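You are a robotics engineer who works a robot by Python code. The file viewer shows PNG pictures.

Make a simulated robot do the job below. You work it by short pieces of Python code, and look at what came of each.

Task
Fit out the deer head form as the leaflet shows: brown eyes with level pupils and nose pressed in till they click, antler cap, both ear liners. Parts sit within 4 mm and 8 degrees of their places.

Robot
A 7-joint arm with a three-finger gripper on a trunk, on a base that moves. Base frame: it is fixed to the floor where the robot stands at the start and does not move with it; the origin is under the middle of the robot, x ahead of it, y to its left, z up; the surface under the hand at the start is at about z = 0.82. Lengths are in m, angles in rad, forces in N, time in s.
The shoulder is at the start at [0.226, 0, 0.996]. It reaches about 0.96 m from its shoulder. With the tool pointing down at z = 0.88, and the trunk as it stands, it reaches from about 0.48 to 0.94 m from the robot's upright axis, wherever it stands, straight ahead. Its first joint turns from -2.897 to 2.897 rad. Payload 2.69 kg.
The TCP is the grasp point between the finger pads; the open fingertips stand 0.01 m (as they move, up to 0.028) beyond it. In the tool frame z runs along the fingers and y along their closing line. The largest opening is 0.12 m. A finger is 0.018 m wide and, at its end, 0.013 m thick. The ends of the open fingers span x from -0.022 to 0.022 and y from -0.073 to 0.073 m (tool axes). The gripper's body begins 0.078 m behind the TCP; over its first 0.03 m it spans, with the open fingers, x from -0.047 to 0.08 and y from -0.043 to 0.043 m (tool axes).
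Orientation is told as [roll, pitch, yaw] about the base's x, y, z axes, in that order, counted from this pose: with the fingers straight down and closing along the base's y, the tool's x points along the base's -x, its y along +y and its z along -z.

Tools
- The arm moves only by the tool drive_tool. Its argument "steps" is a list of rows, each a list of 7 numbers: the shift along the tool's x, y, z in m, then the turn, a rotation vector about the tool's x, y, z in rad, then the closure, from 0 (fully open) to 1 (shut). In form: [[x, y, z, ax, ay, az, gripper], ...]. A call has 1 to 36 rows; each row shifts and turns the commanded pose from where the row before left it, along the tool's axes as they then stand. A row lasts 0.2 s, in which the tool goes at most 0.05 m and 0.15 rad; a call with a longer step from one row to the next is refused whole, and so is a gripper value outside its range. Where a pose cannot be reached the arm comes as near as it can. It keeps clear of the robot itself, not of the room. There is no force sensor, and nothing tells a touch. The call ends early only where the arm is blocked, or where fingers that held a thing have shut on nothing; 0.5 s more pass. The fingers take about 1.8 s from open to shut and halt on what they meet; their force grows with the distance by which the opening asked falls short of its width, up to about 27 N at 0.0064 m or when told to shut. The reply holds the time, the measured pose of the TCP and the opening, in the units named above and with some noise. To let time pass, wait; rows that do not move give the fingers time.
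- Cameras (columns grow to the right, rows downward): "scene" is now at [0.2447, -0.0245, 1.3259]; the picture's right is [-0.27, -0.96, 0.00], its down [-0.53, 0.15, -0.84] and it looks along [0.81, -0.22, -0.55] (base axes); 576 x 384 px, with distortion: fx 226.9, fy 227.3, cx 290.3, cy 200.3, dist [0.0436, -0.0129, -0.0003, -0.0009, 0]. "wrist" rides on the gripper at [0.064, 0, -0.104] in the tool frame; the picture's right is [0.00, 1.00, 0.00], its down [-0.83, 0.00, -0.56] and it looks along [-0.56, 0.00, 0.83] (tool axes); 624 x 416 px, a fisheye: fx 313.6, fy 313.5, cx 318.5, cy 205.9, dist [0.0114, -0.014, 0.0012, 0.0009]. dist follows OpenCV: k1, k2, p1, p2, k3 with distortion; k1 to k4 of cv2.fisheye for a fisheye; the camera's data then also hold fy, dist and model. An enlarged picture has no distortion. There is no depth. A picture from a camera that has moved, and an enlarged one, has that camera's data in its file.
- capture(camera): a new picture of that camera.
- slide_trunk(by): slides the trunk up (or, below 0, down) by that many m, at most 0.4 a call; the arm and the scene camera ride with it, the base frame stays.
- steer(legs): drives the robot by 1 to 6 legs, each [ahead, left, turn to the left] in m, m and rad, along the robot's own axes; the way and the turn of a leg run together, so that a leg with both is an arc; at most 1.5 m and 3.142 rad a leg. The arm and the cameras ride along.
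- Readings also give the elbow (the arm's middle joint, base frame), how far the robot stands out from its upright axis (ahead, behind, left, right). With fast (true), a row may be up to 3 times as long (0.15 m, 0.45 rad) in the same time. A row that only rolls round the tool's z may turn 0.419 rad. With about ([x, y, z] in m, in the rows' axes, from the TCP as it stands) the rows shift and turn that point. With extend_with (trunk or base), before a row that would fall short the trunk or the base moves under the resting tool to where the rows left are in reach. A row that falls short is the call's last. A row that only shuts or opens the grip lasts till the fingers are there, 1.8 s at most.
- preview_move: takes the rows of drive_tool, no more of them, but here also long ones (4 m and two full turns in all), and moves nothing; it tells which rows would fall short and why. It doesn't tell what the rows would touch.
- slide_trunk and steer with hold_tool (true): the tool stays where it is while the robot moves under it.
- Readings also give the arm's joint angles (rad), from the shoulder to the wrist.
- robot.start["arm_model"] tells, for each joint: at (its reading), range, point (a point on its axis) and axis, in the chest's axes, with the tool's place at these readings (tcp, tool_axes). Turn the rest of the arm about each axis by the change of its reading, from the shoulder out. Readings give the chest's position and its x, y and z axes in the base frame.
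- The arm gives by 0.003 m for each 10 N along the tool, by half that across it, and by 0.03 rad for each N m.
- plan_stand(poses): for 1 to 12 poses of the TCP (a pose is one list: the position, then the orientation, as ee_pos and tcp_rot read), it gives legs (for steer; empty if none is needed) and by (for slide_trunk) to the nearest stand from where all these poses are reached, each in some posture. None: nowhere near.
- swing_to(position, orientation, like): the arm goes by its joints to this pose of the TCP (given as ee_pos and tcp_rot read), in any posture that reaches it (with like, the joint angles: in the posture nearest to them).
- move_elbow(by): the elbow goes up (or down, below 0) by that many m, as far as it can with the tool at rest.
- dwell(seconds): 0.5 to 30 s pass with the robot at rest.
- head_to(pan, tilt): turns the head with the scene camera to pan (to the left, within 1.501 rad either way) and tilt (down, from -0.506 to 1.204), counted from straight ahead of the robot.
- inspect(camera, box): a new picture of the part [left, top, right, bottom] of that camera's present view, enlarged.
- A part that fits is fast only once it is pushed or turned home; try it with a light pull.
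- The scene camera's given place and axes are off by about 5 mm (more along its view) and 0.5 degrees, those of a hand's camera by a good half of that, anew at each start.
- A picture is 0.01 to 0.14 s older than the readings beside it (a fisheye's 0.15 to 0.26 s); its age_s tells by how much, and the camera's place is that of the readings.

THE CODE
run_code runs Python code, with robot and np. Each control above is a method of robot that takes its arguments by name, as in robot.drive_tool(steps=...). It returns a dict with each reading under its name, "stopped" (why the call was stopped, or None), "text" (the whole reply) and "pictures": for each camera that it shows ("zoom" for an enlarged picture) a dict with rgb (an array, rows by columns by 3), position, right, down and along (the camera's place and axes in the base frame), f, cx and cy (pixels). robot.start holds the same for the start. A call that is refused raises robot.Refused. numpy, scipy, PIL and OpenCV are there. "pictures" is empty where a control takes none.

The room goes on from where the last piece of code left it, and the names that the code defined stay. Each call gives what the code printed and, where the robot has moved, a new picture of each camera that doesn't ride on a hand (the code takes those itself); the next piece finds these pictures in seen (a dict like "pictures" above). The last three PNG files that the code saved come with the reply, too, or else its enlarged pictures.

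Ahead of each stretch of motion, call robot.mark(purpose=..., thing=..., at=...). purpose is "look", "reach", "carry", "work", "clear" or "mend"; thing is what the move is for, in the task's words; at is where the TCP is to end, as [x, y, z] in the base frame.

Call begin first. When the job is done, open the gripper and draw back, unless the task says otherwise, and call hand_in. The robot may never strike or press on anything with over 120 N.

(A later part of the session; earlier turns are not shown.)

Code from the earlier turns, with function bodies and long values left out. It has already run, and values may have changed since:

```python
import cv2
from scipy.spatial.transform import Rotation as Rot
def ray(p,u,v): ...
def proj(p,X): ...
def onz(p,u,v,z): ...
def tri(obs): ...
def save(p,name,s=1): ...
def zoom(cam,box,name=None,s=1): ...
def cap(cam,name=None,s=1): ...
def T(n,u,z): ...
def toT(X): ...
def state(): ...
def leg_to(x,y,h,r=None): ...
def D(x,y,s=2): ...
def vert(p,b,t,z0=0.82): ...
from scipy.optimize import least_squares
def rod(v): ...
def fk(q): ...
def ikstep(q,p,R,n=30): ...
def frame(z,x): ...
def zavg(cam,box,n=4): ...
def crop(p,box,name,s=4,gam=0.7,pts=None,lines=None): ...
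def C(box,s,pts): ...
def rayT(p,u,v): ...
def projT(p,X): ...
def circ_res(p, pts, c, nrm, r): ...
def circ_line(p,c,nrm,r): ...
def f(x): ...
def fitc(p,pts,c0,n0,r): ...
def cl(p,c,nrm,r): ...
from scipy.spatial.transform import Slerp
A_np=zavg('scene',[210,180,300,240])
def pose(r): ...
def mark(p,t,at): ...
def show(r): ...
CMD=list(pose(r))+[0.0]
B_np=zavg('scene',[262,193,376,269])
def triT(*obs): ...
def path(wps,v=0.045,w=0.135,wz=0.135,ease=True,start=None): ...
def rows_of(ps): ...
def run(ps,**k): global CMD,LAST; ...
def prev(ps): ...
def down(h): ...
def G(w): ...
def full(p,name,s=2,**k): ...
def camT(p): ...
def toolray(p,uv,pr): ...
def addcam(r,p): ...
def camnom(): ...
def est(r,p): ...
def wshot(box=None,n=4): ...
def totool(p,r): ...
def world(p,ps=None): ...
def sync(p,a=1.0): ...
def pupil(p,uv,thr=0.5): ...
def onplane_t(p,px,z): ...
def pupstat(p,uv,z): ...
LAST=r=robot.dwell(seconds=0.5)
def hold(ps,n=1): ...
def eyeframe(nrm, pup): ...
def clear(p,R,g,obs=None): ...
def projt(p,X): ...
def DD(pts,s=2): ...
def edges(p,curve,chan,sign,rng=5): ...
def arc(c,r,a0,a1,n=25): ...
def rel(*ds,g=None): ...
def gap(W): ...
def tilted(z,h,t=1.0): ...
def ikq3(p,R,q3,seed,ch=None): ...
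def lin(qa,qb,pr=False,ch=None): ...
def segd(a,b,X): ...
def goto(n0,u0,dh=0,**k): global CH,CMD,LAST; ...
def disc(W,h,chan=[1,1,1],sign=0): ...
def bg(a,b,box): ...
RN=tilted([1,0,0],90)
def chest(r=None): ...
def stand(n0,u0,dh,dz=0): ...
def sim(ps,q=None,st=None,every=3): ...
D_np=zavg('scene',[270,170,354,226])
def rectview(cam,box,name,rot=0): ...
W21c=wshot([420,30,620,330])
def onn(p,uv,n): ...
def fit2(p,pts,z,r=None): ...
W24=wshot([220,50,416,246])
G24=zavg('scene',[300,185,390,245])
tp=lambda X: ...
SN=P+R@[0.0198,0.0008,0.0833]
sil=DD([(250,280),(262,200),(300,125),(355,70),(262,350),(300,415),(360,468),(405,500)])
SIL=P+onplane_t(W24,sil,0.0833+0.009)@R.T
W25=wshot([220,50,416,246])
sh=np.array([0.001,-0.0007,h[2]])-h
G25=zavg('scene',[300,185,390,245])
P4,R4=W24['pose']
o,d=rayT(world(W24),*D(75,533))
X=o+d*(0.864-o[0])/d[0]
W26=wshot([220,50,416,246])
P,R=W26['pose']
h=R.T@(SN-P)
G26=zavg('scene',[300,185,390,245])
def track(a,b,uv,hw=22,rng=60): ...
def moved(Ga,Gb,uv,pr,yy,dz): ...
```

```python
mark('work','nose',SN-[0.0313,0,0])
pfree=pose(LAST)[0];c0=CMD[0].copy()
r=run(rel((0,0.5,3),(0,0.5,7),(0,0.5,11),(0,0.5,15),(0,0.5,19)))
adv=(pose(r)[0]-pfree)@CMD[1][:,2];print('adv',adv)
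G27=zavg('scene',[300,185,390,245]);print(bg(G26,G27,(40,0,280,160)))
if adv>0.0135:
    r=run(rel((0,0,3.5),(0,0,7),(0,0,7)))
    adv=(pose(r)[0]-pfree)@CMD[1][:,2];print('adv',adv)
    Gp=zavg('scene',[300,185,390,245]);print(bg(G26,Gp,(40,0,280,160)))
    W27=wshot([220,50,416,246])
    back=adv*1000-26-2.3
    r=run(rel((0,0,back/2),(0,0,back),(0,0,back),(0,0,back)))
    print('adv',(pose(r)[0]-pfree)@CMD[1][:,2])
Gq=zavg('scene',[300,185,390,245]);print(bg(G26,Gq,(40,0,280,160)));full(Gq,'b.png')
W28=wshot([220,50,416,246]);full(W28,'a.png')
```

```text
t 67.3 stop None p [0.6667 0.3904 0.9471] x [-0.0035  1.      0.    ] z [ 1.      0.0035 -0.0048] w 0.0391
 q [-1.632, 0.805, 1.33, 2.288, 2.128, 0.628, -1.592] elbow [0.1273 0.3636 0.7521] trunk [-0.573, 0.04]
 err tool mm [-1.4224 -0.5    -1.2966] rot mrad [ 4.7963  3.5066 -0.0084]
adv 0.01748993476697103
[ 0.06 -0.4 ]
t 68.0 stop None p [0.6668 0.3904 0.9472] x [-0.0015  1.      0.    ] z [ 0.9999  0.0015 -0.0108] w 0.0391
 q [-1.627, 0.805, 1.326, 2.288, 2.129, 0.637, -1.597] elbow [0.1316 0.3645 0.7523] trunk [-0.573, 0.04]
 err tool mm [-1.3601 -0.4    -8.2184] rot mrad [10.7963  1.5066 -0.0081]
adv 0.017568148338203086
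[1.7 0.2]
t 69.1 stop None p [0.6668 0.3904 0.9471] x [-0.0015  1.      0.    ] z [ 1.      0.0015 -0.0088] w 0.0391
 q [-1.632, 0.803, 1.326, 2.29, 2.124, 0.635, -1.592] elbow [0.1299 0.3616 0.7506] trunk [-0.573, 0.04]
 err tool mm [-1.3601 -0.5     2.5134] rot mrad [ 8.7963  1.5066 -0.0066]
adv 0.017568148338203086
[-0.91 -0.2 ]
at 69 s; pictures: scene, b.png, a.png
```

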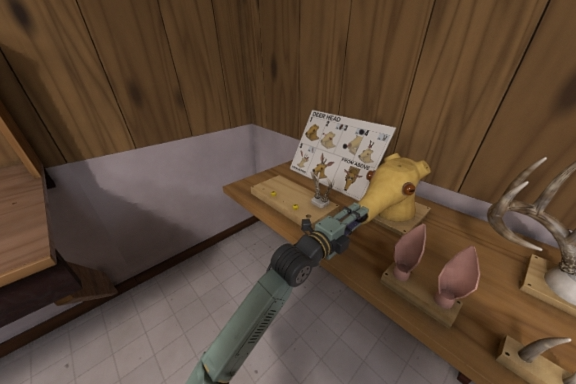

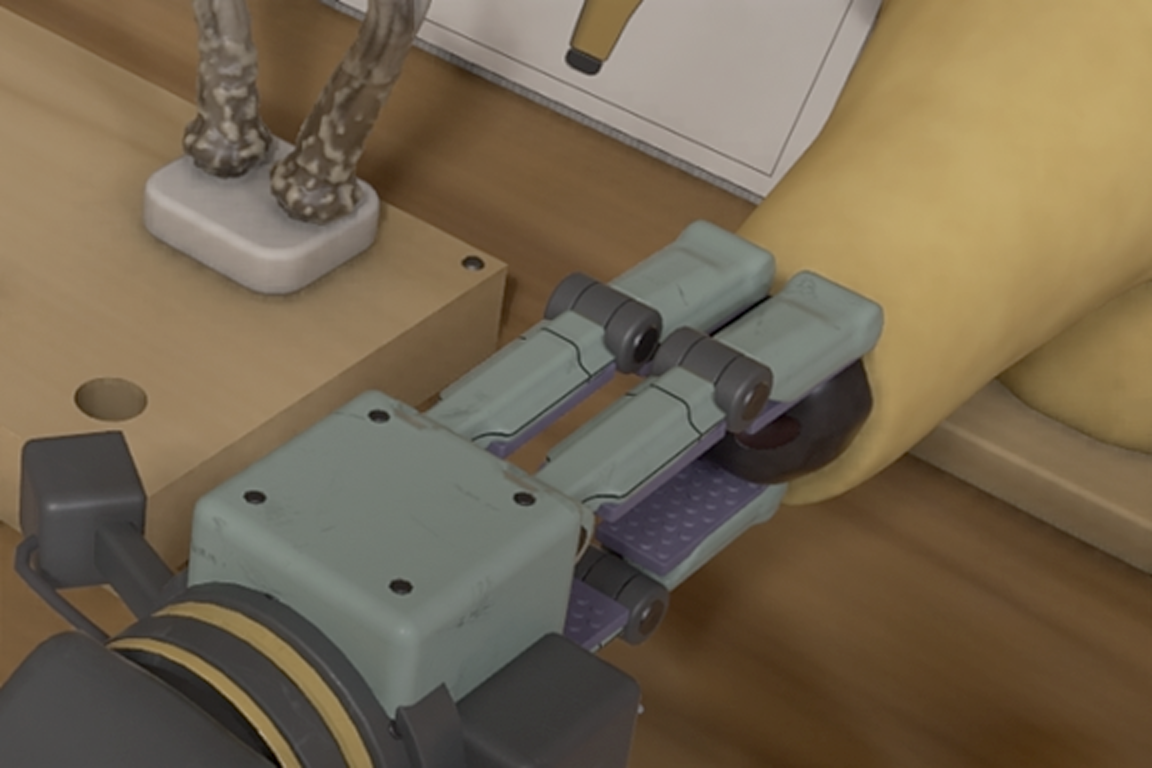

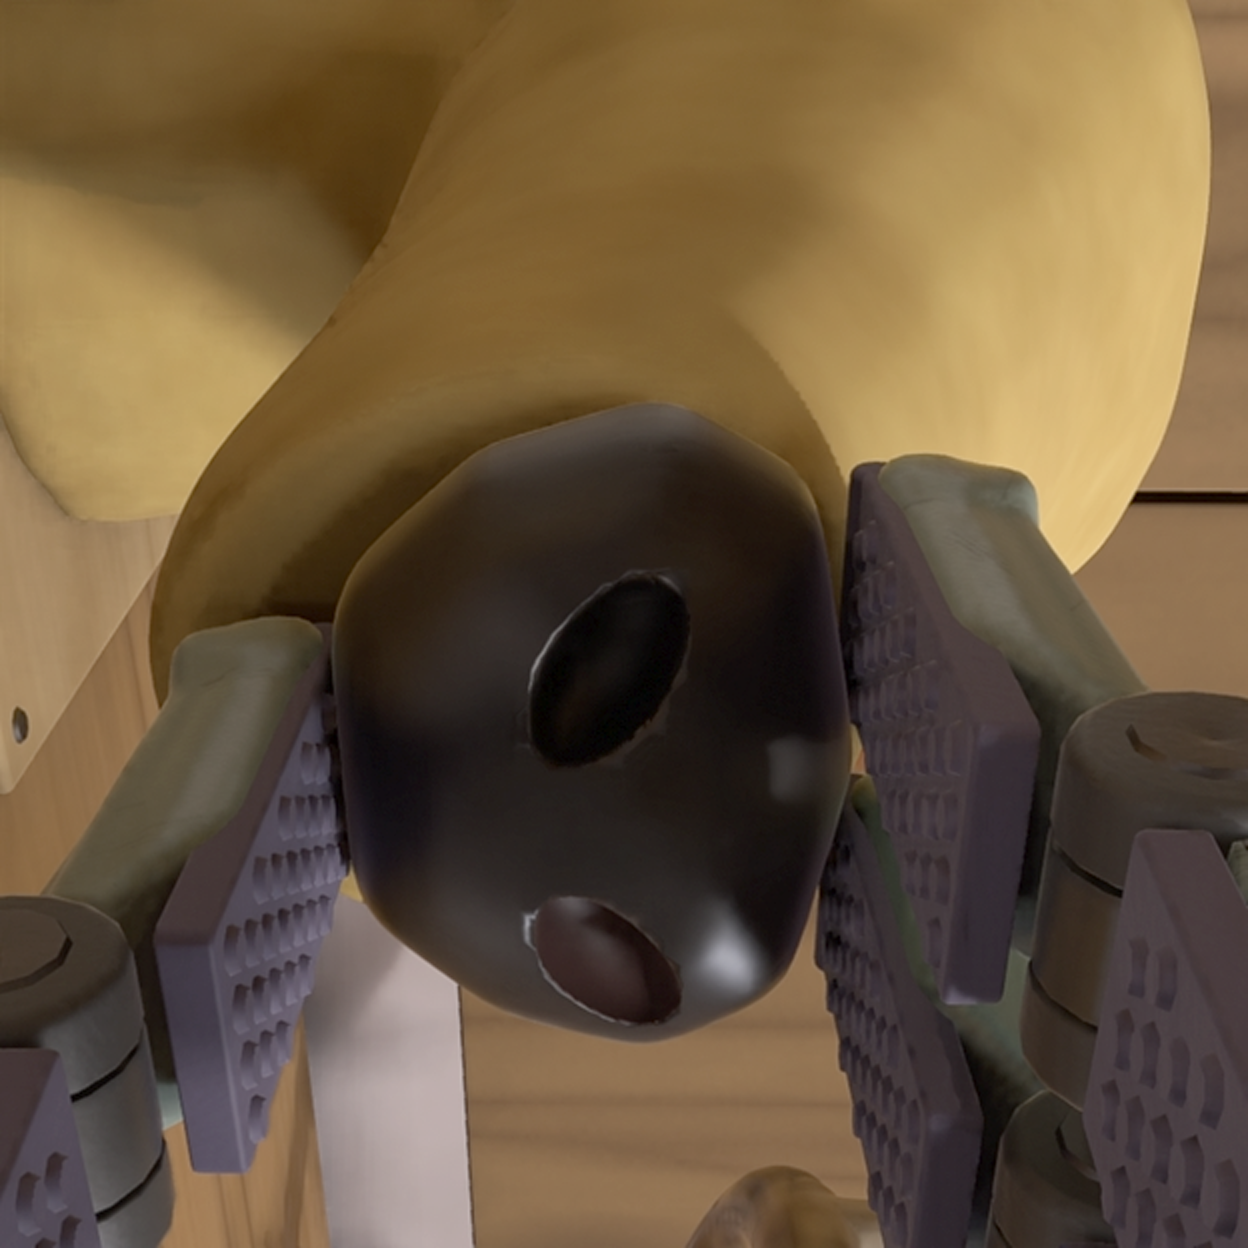

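```python
curves=[(A_np,1,[(555,348),(545,290),(532,230),(505,170),(460,105),(398,28)]),(A_np,-1,[(659,377),(672,315),(692,255),(705,195),(695,145),(645,88)]),
(B_np,1,[(498,305),(495,255),(486,205),(468,150),(443,100),(420,42)]),(B_np,-1,[(602,335),(618,283),(648,232),(678,180),(683,140),(666,104)]),
(D_np,1,[(654,358),(653,298),(648,235),(632,175),(600,105),(558,12)]),(D_np,-1,[(748,407),(773,342),(805,280),(828,215),(815,165),(779,110)])]
def dpoly(q,Pl):
    return min(segd(a,b,q[None])[0] for a,b in zip(Pl,Pl[1:]))
def sdpoly(q,Pl):
    i=int(np.argmin([segd(a,b,q[None])[0] for a,b in zip(Pl,Pl[1:])]));e=Pl[i+1]-Pl[i];e/=np.linalg.norm(e);w=q-Pl[i];return e[0]*w[1]-e[1]*w[0]
ANT=[]
for z in (0.022,0.03,0.04,0.05,0.06,0.07,0.08,0.09,0.1,0.11,0.125):
    s=least_squares(lambda x:[sdpoly(projT(p,[x[0],0.590+sg*x[1],0.8515+z])[0],DD(c)) for p,sg,c in curves],[0.775,0.025],x_scale=0.01)
    ANT.append([s.x[0]-0.772,s.x[1],z]);print(z,np.round(s.x,4),np.round(s.fun,1))
ANT=np.array(ANT)
def rrect(a,b,r,n=6):
    out=[]
    for k,(sx,sy) in enumerate([(1,1),(-1,1),(-1,-1),(1,-1)]):
        t=np.radians(np.linspace(0,90,n)+90*k);out.append(np.c_[sx*(a-r)+r*np.cos(t),sy*(b-r)+r*np.sin(t),0*t])
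    return np.vstack(out)
PL=rrect(0.023,0.028,0.009)
c0=np.array([0.7695,0.590,0.8515])
crop(D_np,(260,110,430,275),'a.png',6,lines=[projT(D_np,c0+PL+[0,0,k]) for k in (0,0.014)])
crop(B_np,(200,80,370,235),'b.png',6,lines=[projT(B_np,c0+PL+[0,0,k]) for k in (0,0.014)])
```

```text
0.022 [0.7728 0.0167] [-0.6 -0.7 -0.5 -1.8  0.3  1.8]
0.03 [0.7738 0.0182] [-0.8 -1.  -0.7 -1.3  0.8  1.7]
0.04 [0.775 0.02 ] [-0.9 -1.4 -0.8 -0.6  1.2  1.5]
0.05 [0.7764 0.0228] [-1.6 -1.7 -0.7 -1.2  1.6  2.1]
0.06 [0.7772 0.0262] [-1.5 -1.7 -0.8 -1.3  1.5  2.3]
0.07 [0.7764 0.0295] [-1.9 -1.4 -0.9 -1.5  1.8  2. ]
0.08 [0.7742 0.0331] [-1.5 -1.6 -1.4 -1.3  1.9  2.1]
0.09 [0.771  0.0361] [-1.4 -0.1 -1.3 -0.5  2.4  0.3]
0.1 [0.7662 0.0376] [-1.1 -1.3 -1.4 -0.1  2.1  1. ]
0.11 [0.7606 0.038 ] [-0.6 -0.3 -1.3 -0.4  1.7  0.2]
0.125 [0.7502 0.0364] [-0.5 -0.8 -0.1 -0.1  0.6  0.8]
at 69 s; pictures: a.png, b.png
```

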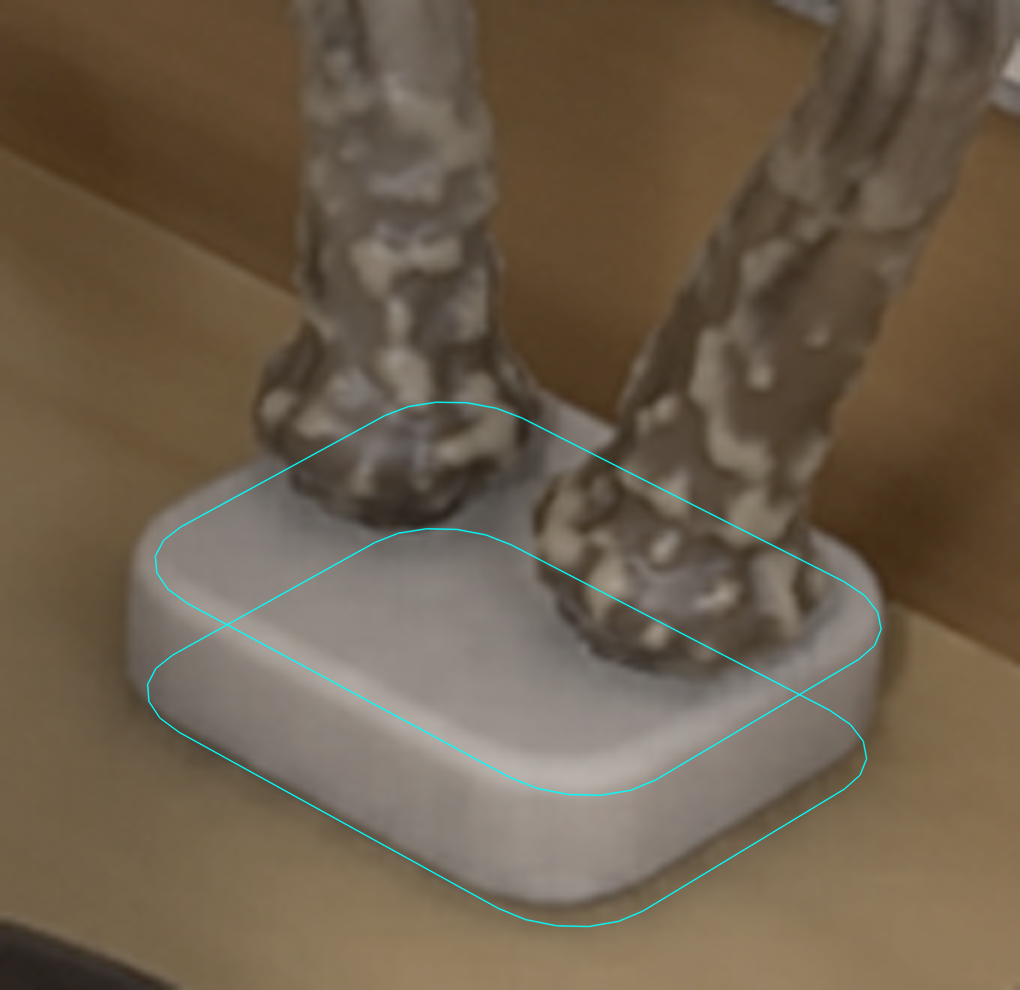

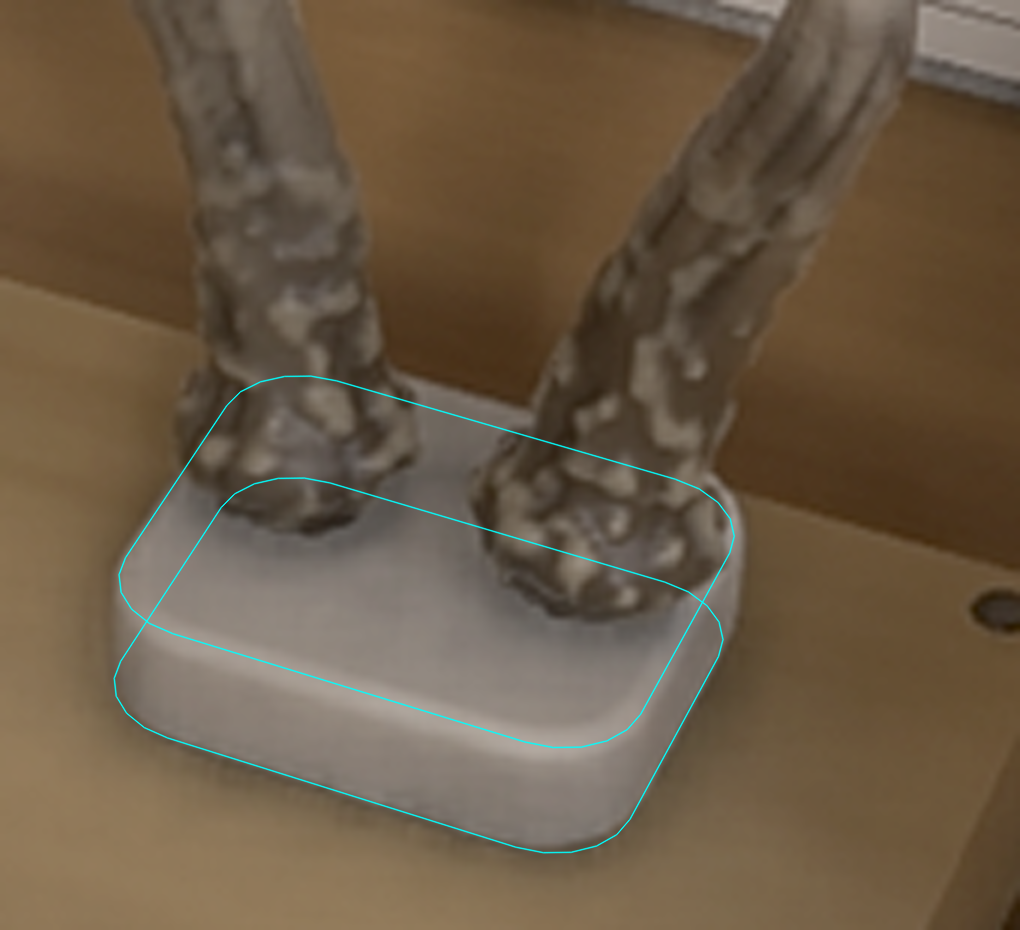

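```python
CAP=np.array([0.7672,0.5915,0.851]);ST=np.array([0.8848,0.392,1.035])
PL=rrect(0.024,0.029,0.010)
def pitched(p,h=0): 
    p=np.radians(p);return rod([0,0,np.radians(h)])@frame([np.cos(p),0,-np.sin(p)],[0,0,1])
RC=pitched(63);print(RC)
CG=np.array([-0.007,0,0.012])-0.0265*RC[:,2];print(CG)
go=G(0.072)
ps0=rel((0,0,2.3),(0,0,2.3,G(0.052)),(0,0,-12,G(0.054)),(2,2,-35,G(0.056)))
mid=Slerp([0,1],Rot.from_matrix([RN,RC]))
pre=CAP+CG-0.035*RC[:,2]
ps=path([([0.635,0.46,0.975],mid(0.3).as_matrix(),G(0.062)),([0.69,0.57,0.975],mid(0.8).as_matrix(),go),(pre,RC,go)],start=ps0[-1],w=0.145)
ps2=path([(CAP+CG,RC,go),(CAP+CG+[0,0,0.12],RC,go),(ST+CG+[-0.06,0.1,0.035],RC,go),(ST+CG+[0,0,0.025],RC,go),(ST+CG,RC,go)],start=ps[-1],v=0.08)
prev(ps0+ps+ps2);sim(ps0+ps+ps2);print(np.array([clear(*x).min() for x in ps+ps2[:2]]))
w=world(W21c);full(w,'a.png',1.5,lines=[projT(w,CAP+PL+[0,0,k]) for k in (0,0.015)])
```

```text
[[ 0.891  0.     0.454]
 [ 0.    -1.     0.   ]
 [ 0.454  0.    -0.891]]
[-0.019   0.      0.0356]
25 every row is in reach
0 [0.667 0.392 0.948] [-1.64  0.8   1.33  2.29  2.11  0.62 -1.58] 0.0001 elb [0.128 0.363 0.752]
3 [0.629 0.394 0.95 ] [-1.78  0.81  1.37  2.35  2.    0.62 -1.51] 0.0 elb [0.093 0.35  0.753]
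6 [0.632 0.436 0.97 ] [-1.7   1.14  1.26  2.13  1.49  0.69 -1.03] 0.0001 elb [0.082 0.416 0.855]
9 [0.642 0.489 0.975] [-1.54  1.32  1.15  1.83  1.27  0.99 -0.57] 0.0 elb [0.122 0.451 0.92 ]
12 [0.668 0.544 0.975] [-1.35  1.51  1.15  1.48  1.25  1.25 -0.18] 0.0 elb [0.189 0.47  0.988]
15 [0.706 0.581 0.961] [-1.14  1.66  1.24  1.19  1.35  1.39  0.15] 0.0 elb [0.265 0.463 1.038]
18 [0.748 0.592 0.89 ] [-1.    1.63  1.36  1.07  1.48  1.33  0.3 ] 0.0 elb [0.316 0.453 1.025]
21 [0.783 0.531 1.091] [-0.75  1.94  1.27  0.71  1.38  1.59  0.3 ] 0.0 elb [0.386 0.391 1.136]
24 [0.866 0.392 1.071] [-0.58  1.94  1.33  0.89  1.42  1.51 -0.01] 0.0 elb [0.43  0.36  1.133]
[0.1395 0.1382 0.1239 0.1096 0.0959 0.0809 0.0654 0.0503 0.0363 0.0246 0.0164 0.0146 0.0159 0.0153 0.0108 0.    ]
at 69 s; pictures: scene, a.png
```

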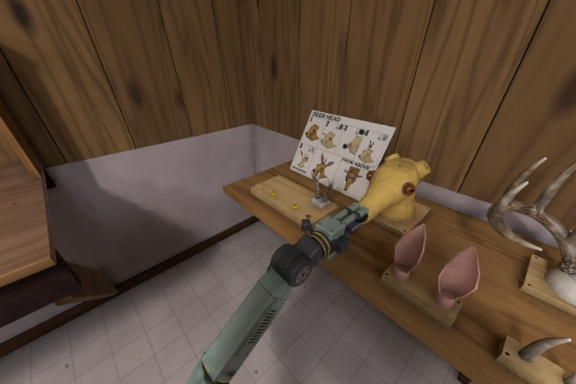

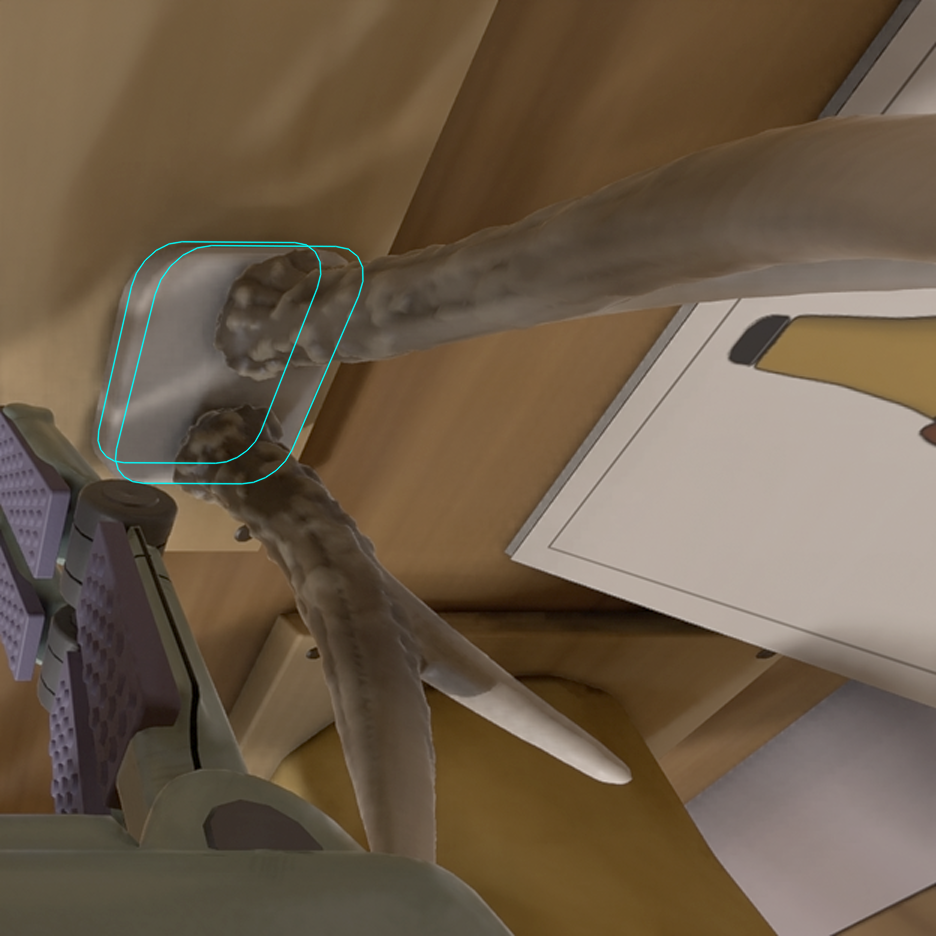

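```python
CAP=np.array([0.7667,0.591,0.851]);pre=CAP+CG-0.035*RC[:,2]
ps=path([([0.63,0.46,0.97],mid(0.3).as_matrix(),G(0.062)),([0.68,0.57,0.96],mid(0.8).as_matrix(),go),(pre,RC,go)],start=ps0[-1],w=0.145)
print(np.array([clear(*x).min() for x in ps]))
mark('clear','nose',ps0[-1][0]);r=run(ps0)
Wn=wshot([220,50,416,246]);full(Wn,'c.png',1)
mark('reach','antler cap',CAP+CG);r=run(hold(ps,2))
W30=wshot([200,60,436,296]);w=world(W30);full(w,'a.png',2,lines=[projT(w,CAP+PL+[0,0,k]) for k in (0.013,)])
G30=zavg('scene',[270,150,390,230]);full(G30,'b.png')
```

```text
[0.1395 0.1389 0.1258 0.1132 0.1013 0.0881 0.0742 0.0605 0.0481 0.0388 0.0326 0.0275 0.0206 0.0157]
t 70.8 stop None p [0.6302 0.3933 0.9489] x [-0.0025  1.      0.006 ] z [ 1.      0.0025 -0.0008] w 0.0562
 q [-1.773, 0.813, 1.375, 2.351, 2.016, 0.623, -1.52] elbow [0.0932 0.3503 0.7572] trunk [-0.573, 0.04]
 err tool mm [-0.506  -0.7     0.9745] rot mrad [0.8038 2.509  5.999 ]
t 74.1 stop None p [0.7324 0.5894 0.9195] x [0.892  0.0001 0.452 ] z [ 0.452  -0.0039 -0.892 ] w 0.0703
 q [-1.028, 1.662, 1.319, 1.094, 1.466, 1.386, 0.293] elbow [0.3044 0.4541 1.0364] trunk [-0.573, 0.04]
 err tool mm [ 1.3433  1.6182 -1.227 ] rot mrad [-3.9467 -2.2387 -0.1094]
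at 74 s; pictures: scene, c.png, a.png, b.png
```

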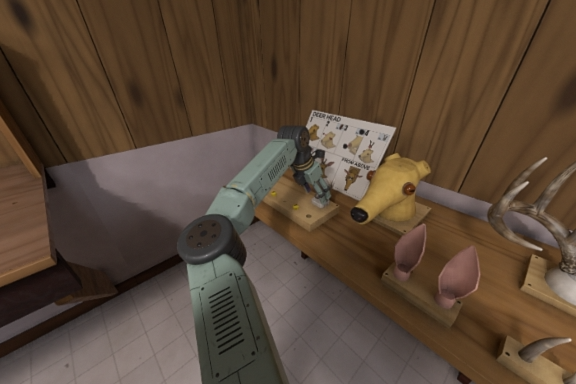

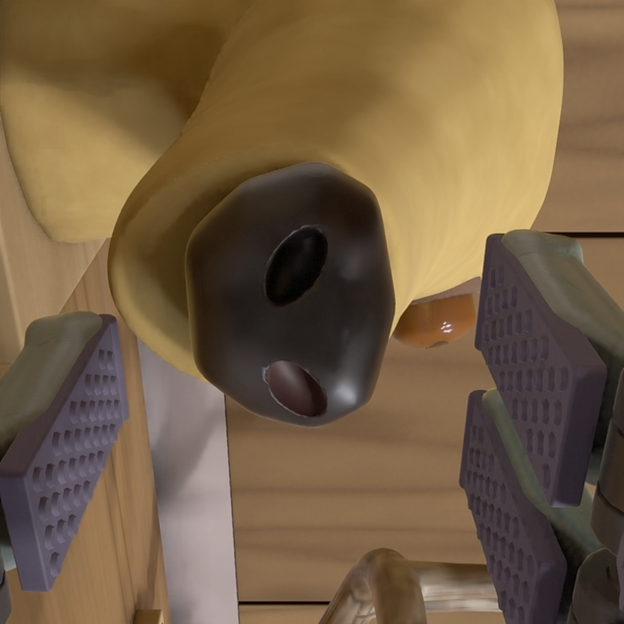

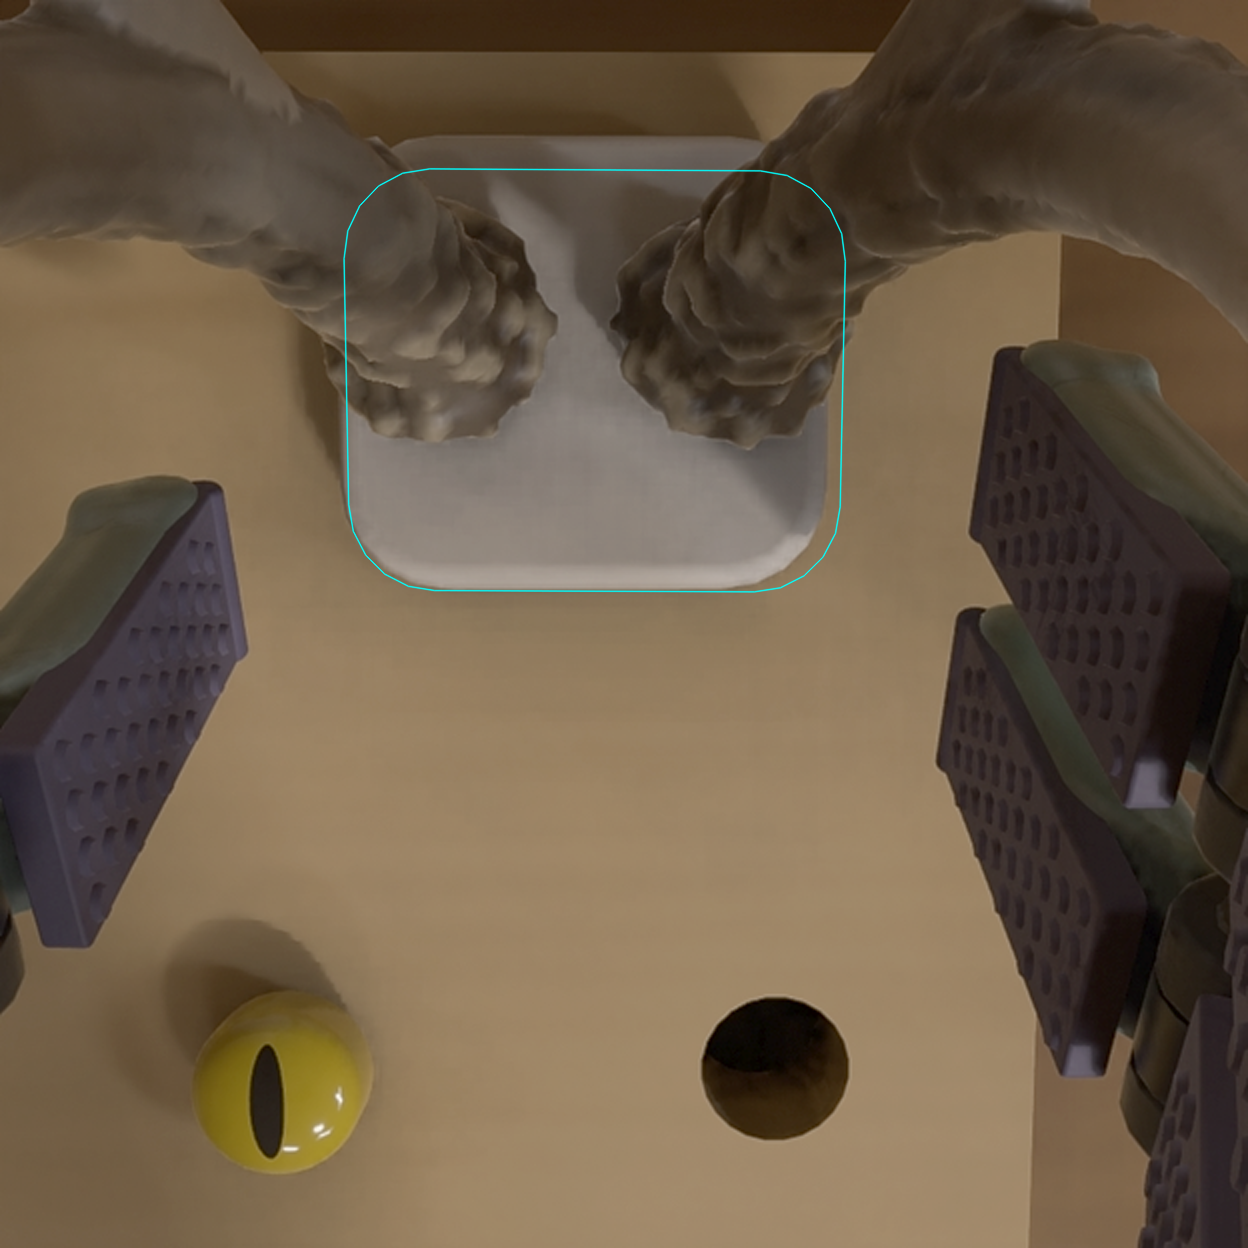

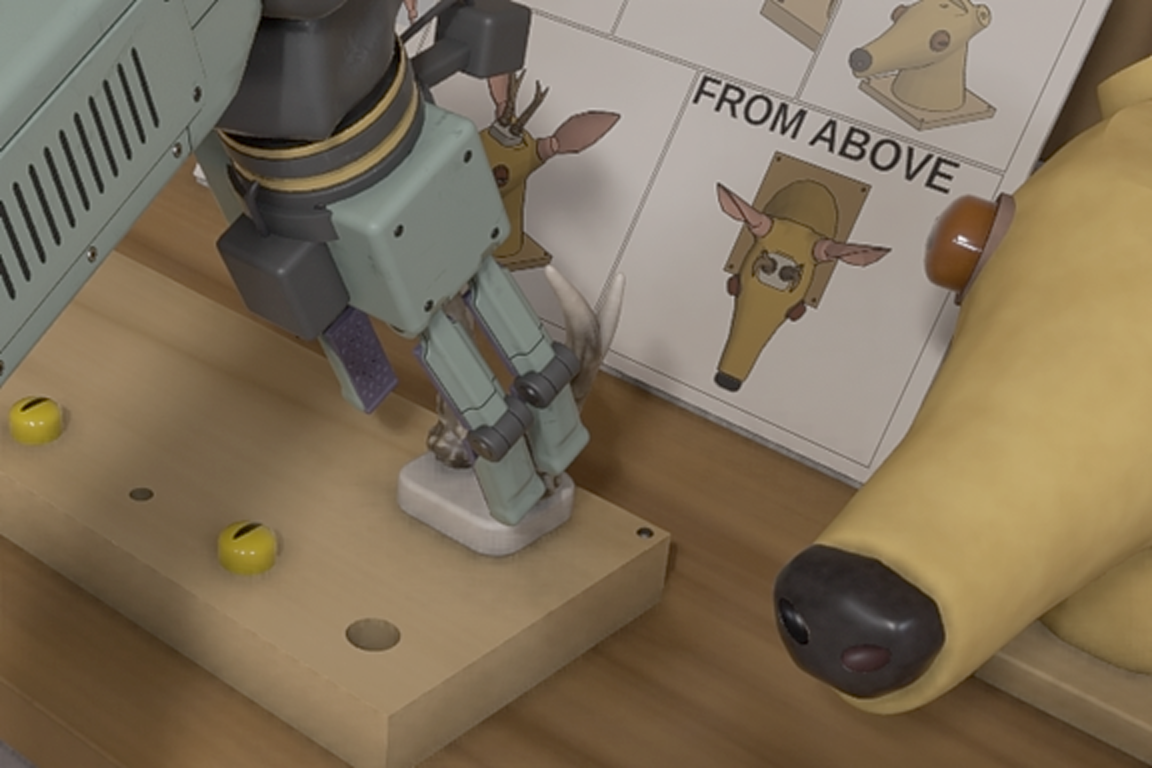

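```python
def zz(w,pts,z,s=2): return np.array([toT(onz(w,*D(*uv,s),z)) for uv in pts])
print(zz(w,[(450,135),(720,136),(440,588),(730,588),(344,470),(828,470)],0.864))
for z in (0.849,0.851,0.853): X=zz(w,[(775,997),(775,1140),(775,51),(702,1068),(849,1068),(1034,1100)],z);print(z,X[2,0]-X[:2,0].mean(),X[3,1]-X[4,1],X[3:5,1].mean()-X[5,1],X[:2].mean(0))
print(zz(w,[(322,345),(853,325),(430,441),(750,447)],0.873),zz(w,[(262,51),(870,52)],0.851))
for z in (0.024,0.026): print(onplane_t(W30,DD([(220,485),(247,655),(997,350),(937,762)]),z)*1000)
print(W30['pose'][0],CMD[0])
```

```text
[[0.7944 0.6076 0.864 ]
 [0.7945 0.5766 0.864 ]
 [0.7429 0.6093 0.864 ]
 [0.7431 0.5748 0.864 ]
 [0.7567 0.6204 0.864 ]
 [0.7569 0.5635 0.864 ]]
0.849 0.12987241703542574 0.019757376103024527 0.034947210688735075 [0.6793 0.5669 0.849 ]
0.851 0.1285055610818887 0.019549437513991297 0.034579405083204784 [0.6799 0.5671 0.851 ]
0.853 0.12713870512835168 0.019341498924957956 0.03421159947767427 [0.6806 0.5673 0.853 ]
[[0.7694 0.6209 0.873 ]
 [0.7718 0.5623 0.873 ]
 [0.759  0.6091 0.873 ]
 [0.7585 0.5735 0.873 ]] [[0.808  0.6318 0.851 ]
 [0.8084 0.5575 0.851 ]]
[[  9.2104 -34.9351  24.    ]
 [ -8.5816 -34.9223  24.    ]
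 [ 22.0497  34.8534  24.    ]
 [-20.864   34.9055  24.    ]]
[[  8.3914 -35.5174  26.    ]
 [ -9.6804 -35.5044  26.    ]
 [ 21.4326  35.3684  26.    ]
 [-22.1559  35.4213  26.    ]]
[0.7327 0.59   0.9193] [0.7318 0.591  0.9178]
at 74 s; pictures: none, as the robot has not moved
```

```python
PL=rrect(0.026,0.0288,0.011)
pg=CMD[0]+[0.0157,0.0018,-0.0340];Rg=CMD[1];g=G(0.046)
r=run(hold(path([(pg,Rg,G(0.067))],v=0.016))+[[pg,Rg,g]])
W31=wshot([190,60,446,316]);full(W31,'a.png',2)
G31=zavg('scene',[280,165,364,221]);full(G31,'b.png')
```

```text
t 76.0 stop None p [0.748  0.5915 0.8861] x [0.8907 0.0028 0.4547] z [ 0.4547 -0.0056 -0.8906] w 0.058
 q [-0.993, 1.618, 1.349, 1.058, 1.491, 1.34, 0.309] elbow [0.3158 0.4555 1.0192] trunk [-0.573, 0.04]
 err tool mm [ 1.532   1.3416 -1.8042] rot mrad [-5.5835  0.7708 -2.7747]
at 76 s; pictures: scene, a.png, b.png
```

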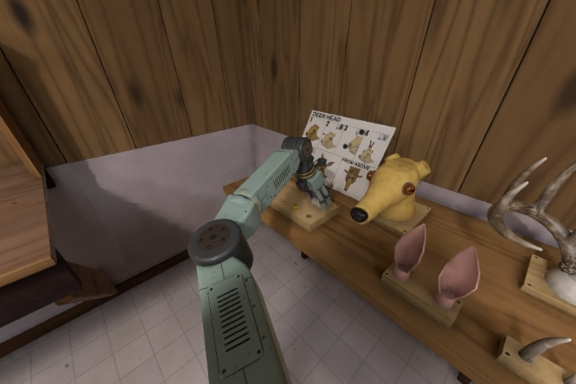

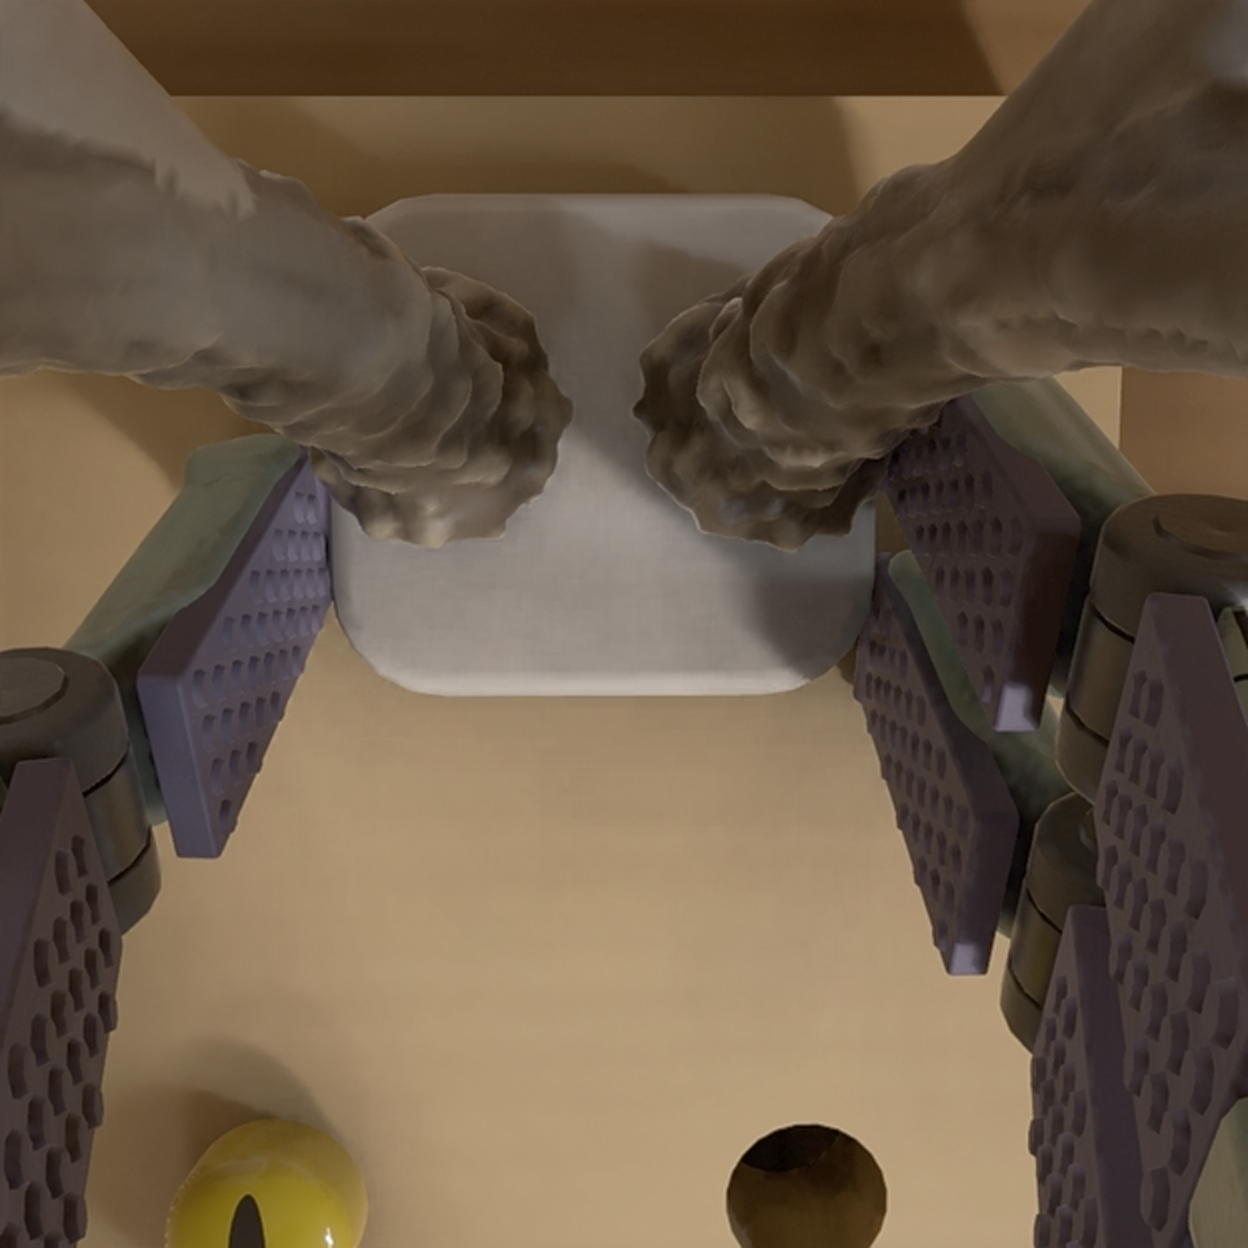

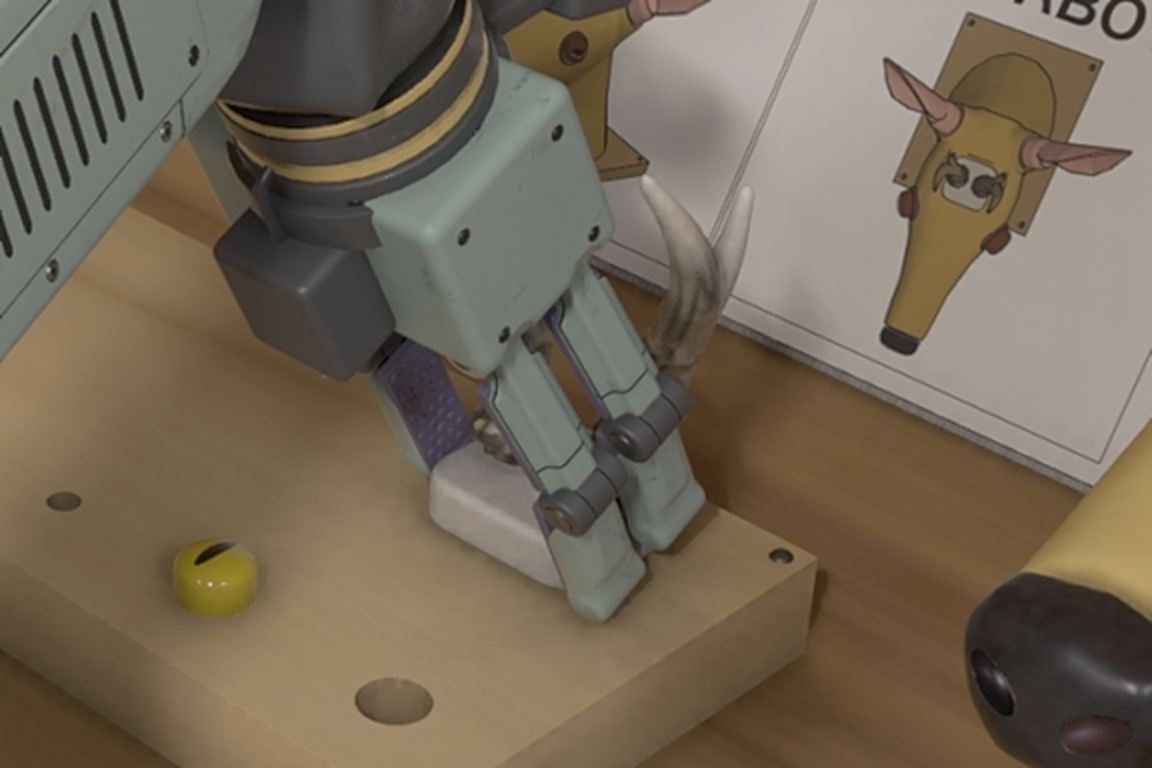

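```python
mark('carry','antler cap',ST+CG)
pre=ST+CG+[-0.043,0,0.036]
ps=[[pg+[0,0,k],Rg,g] for k in (0.006,0.022)]
ps+=path([([0.75,0.585,1.0],Rg,g),([0.775,0.525,1.095],Rg,g),(pre,Rg,g)],start=ps[-1])
r=run(hold(ps,2))
W32=wshot([190,60,446,316]);W32b=wshot([230,10,406,186]);full(W32,'a.png',2);full(W32b,'c.png',2)
G32=zavg('scene',[345,125,453,197]);full(G32,'b.png')
G32t=zavg('scene',[280,175,364,231])
```

```text
t 78.7 stop None p [0.8214 0.39   1.1069] x [0.892  0.0028 0.452 ] z [ 0.452   0.0004 -0.892 ] w 0.058
 q [-0.696, 1.988, 1.272, 1.016, 1.374, 1.562, -0.061] elbow [0.3931 0.3769 1.1508] trunk [-0.573, 0.04]
 err tool mm [-1.0535  1.9834 -0.8604] rot mrad [ 0.4123 -2.2375 -2.7806]
at 79 s; pictures: scene, a.png, c.png, b.png
```

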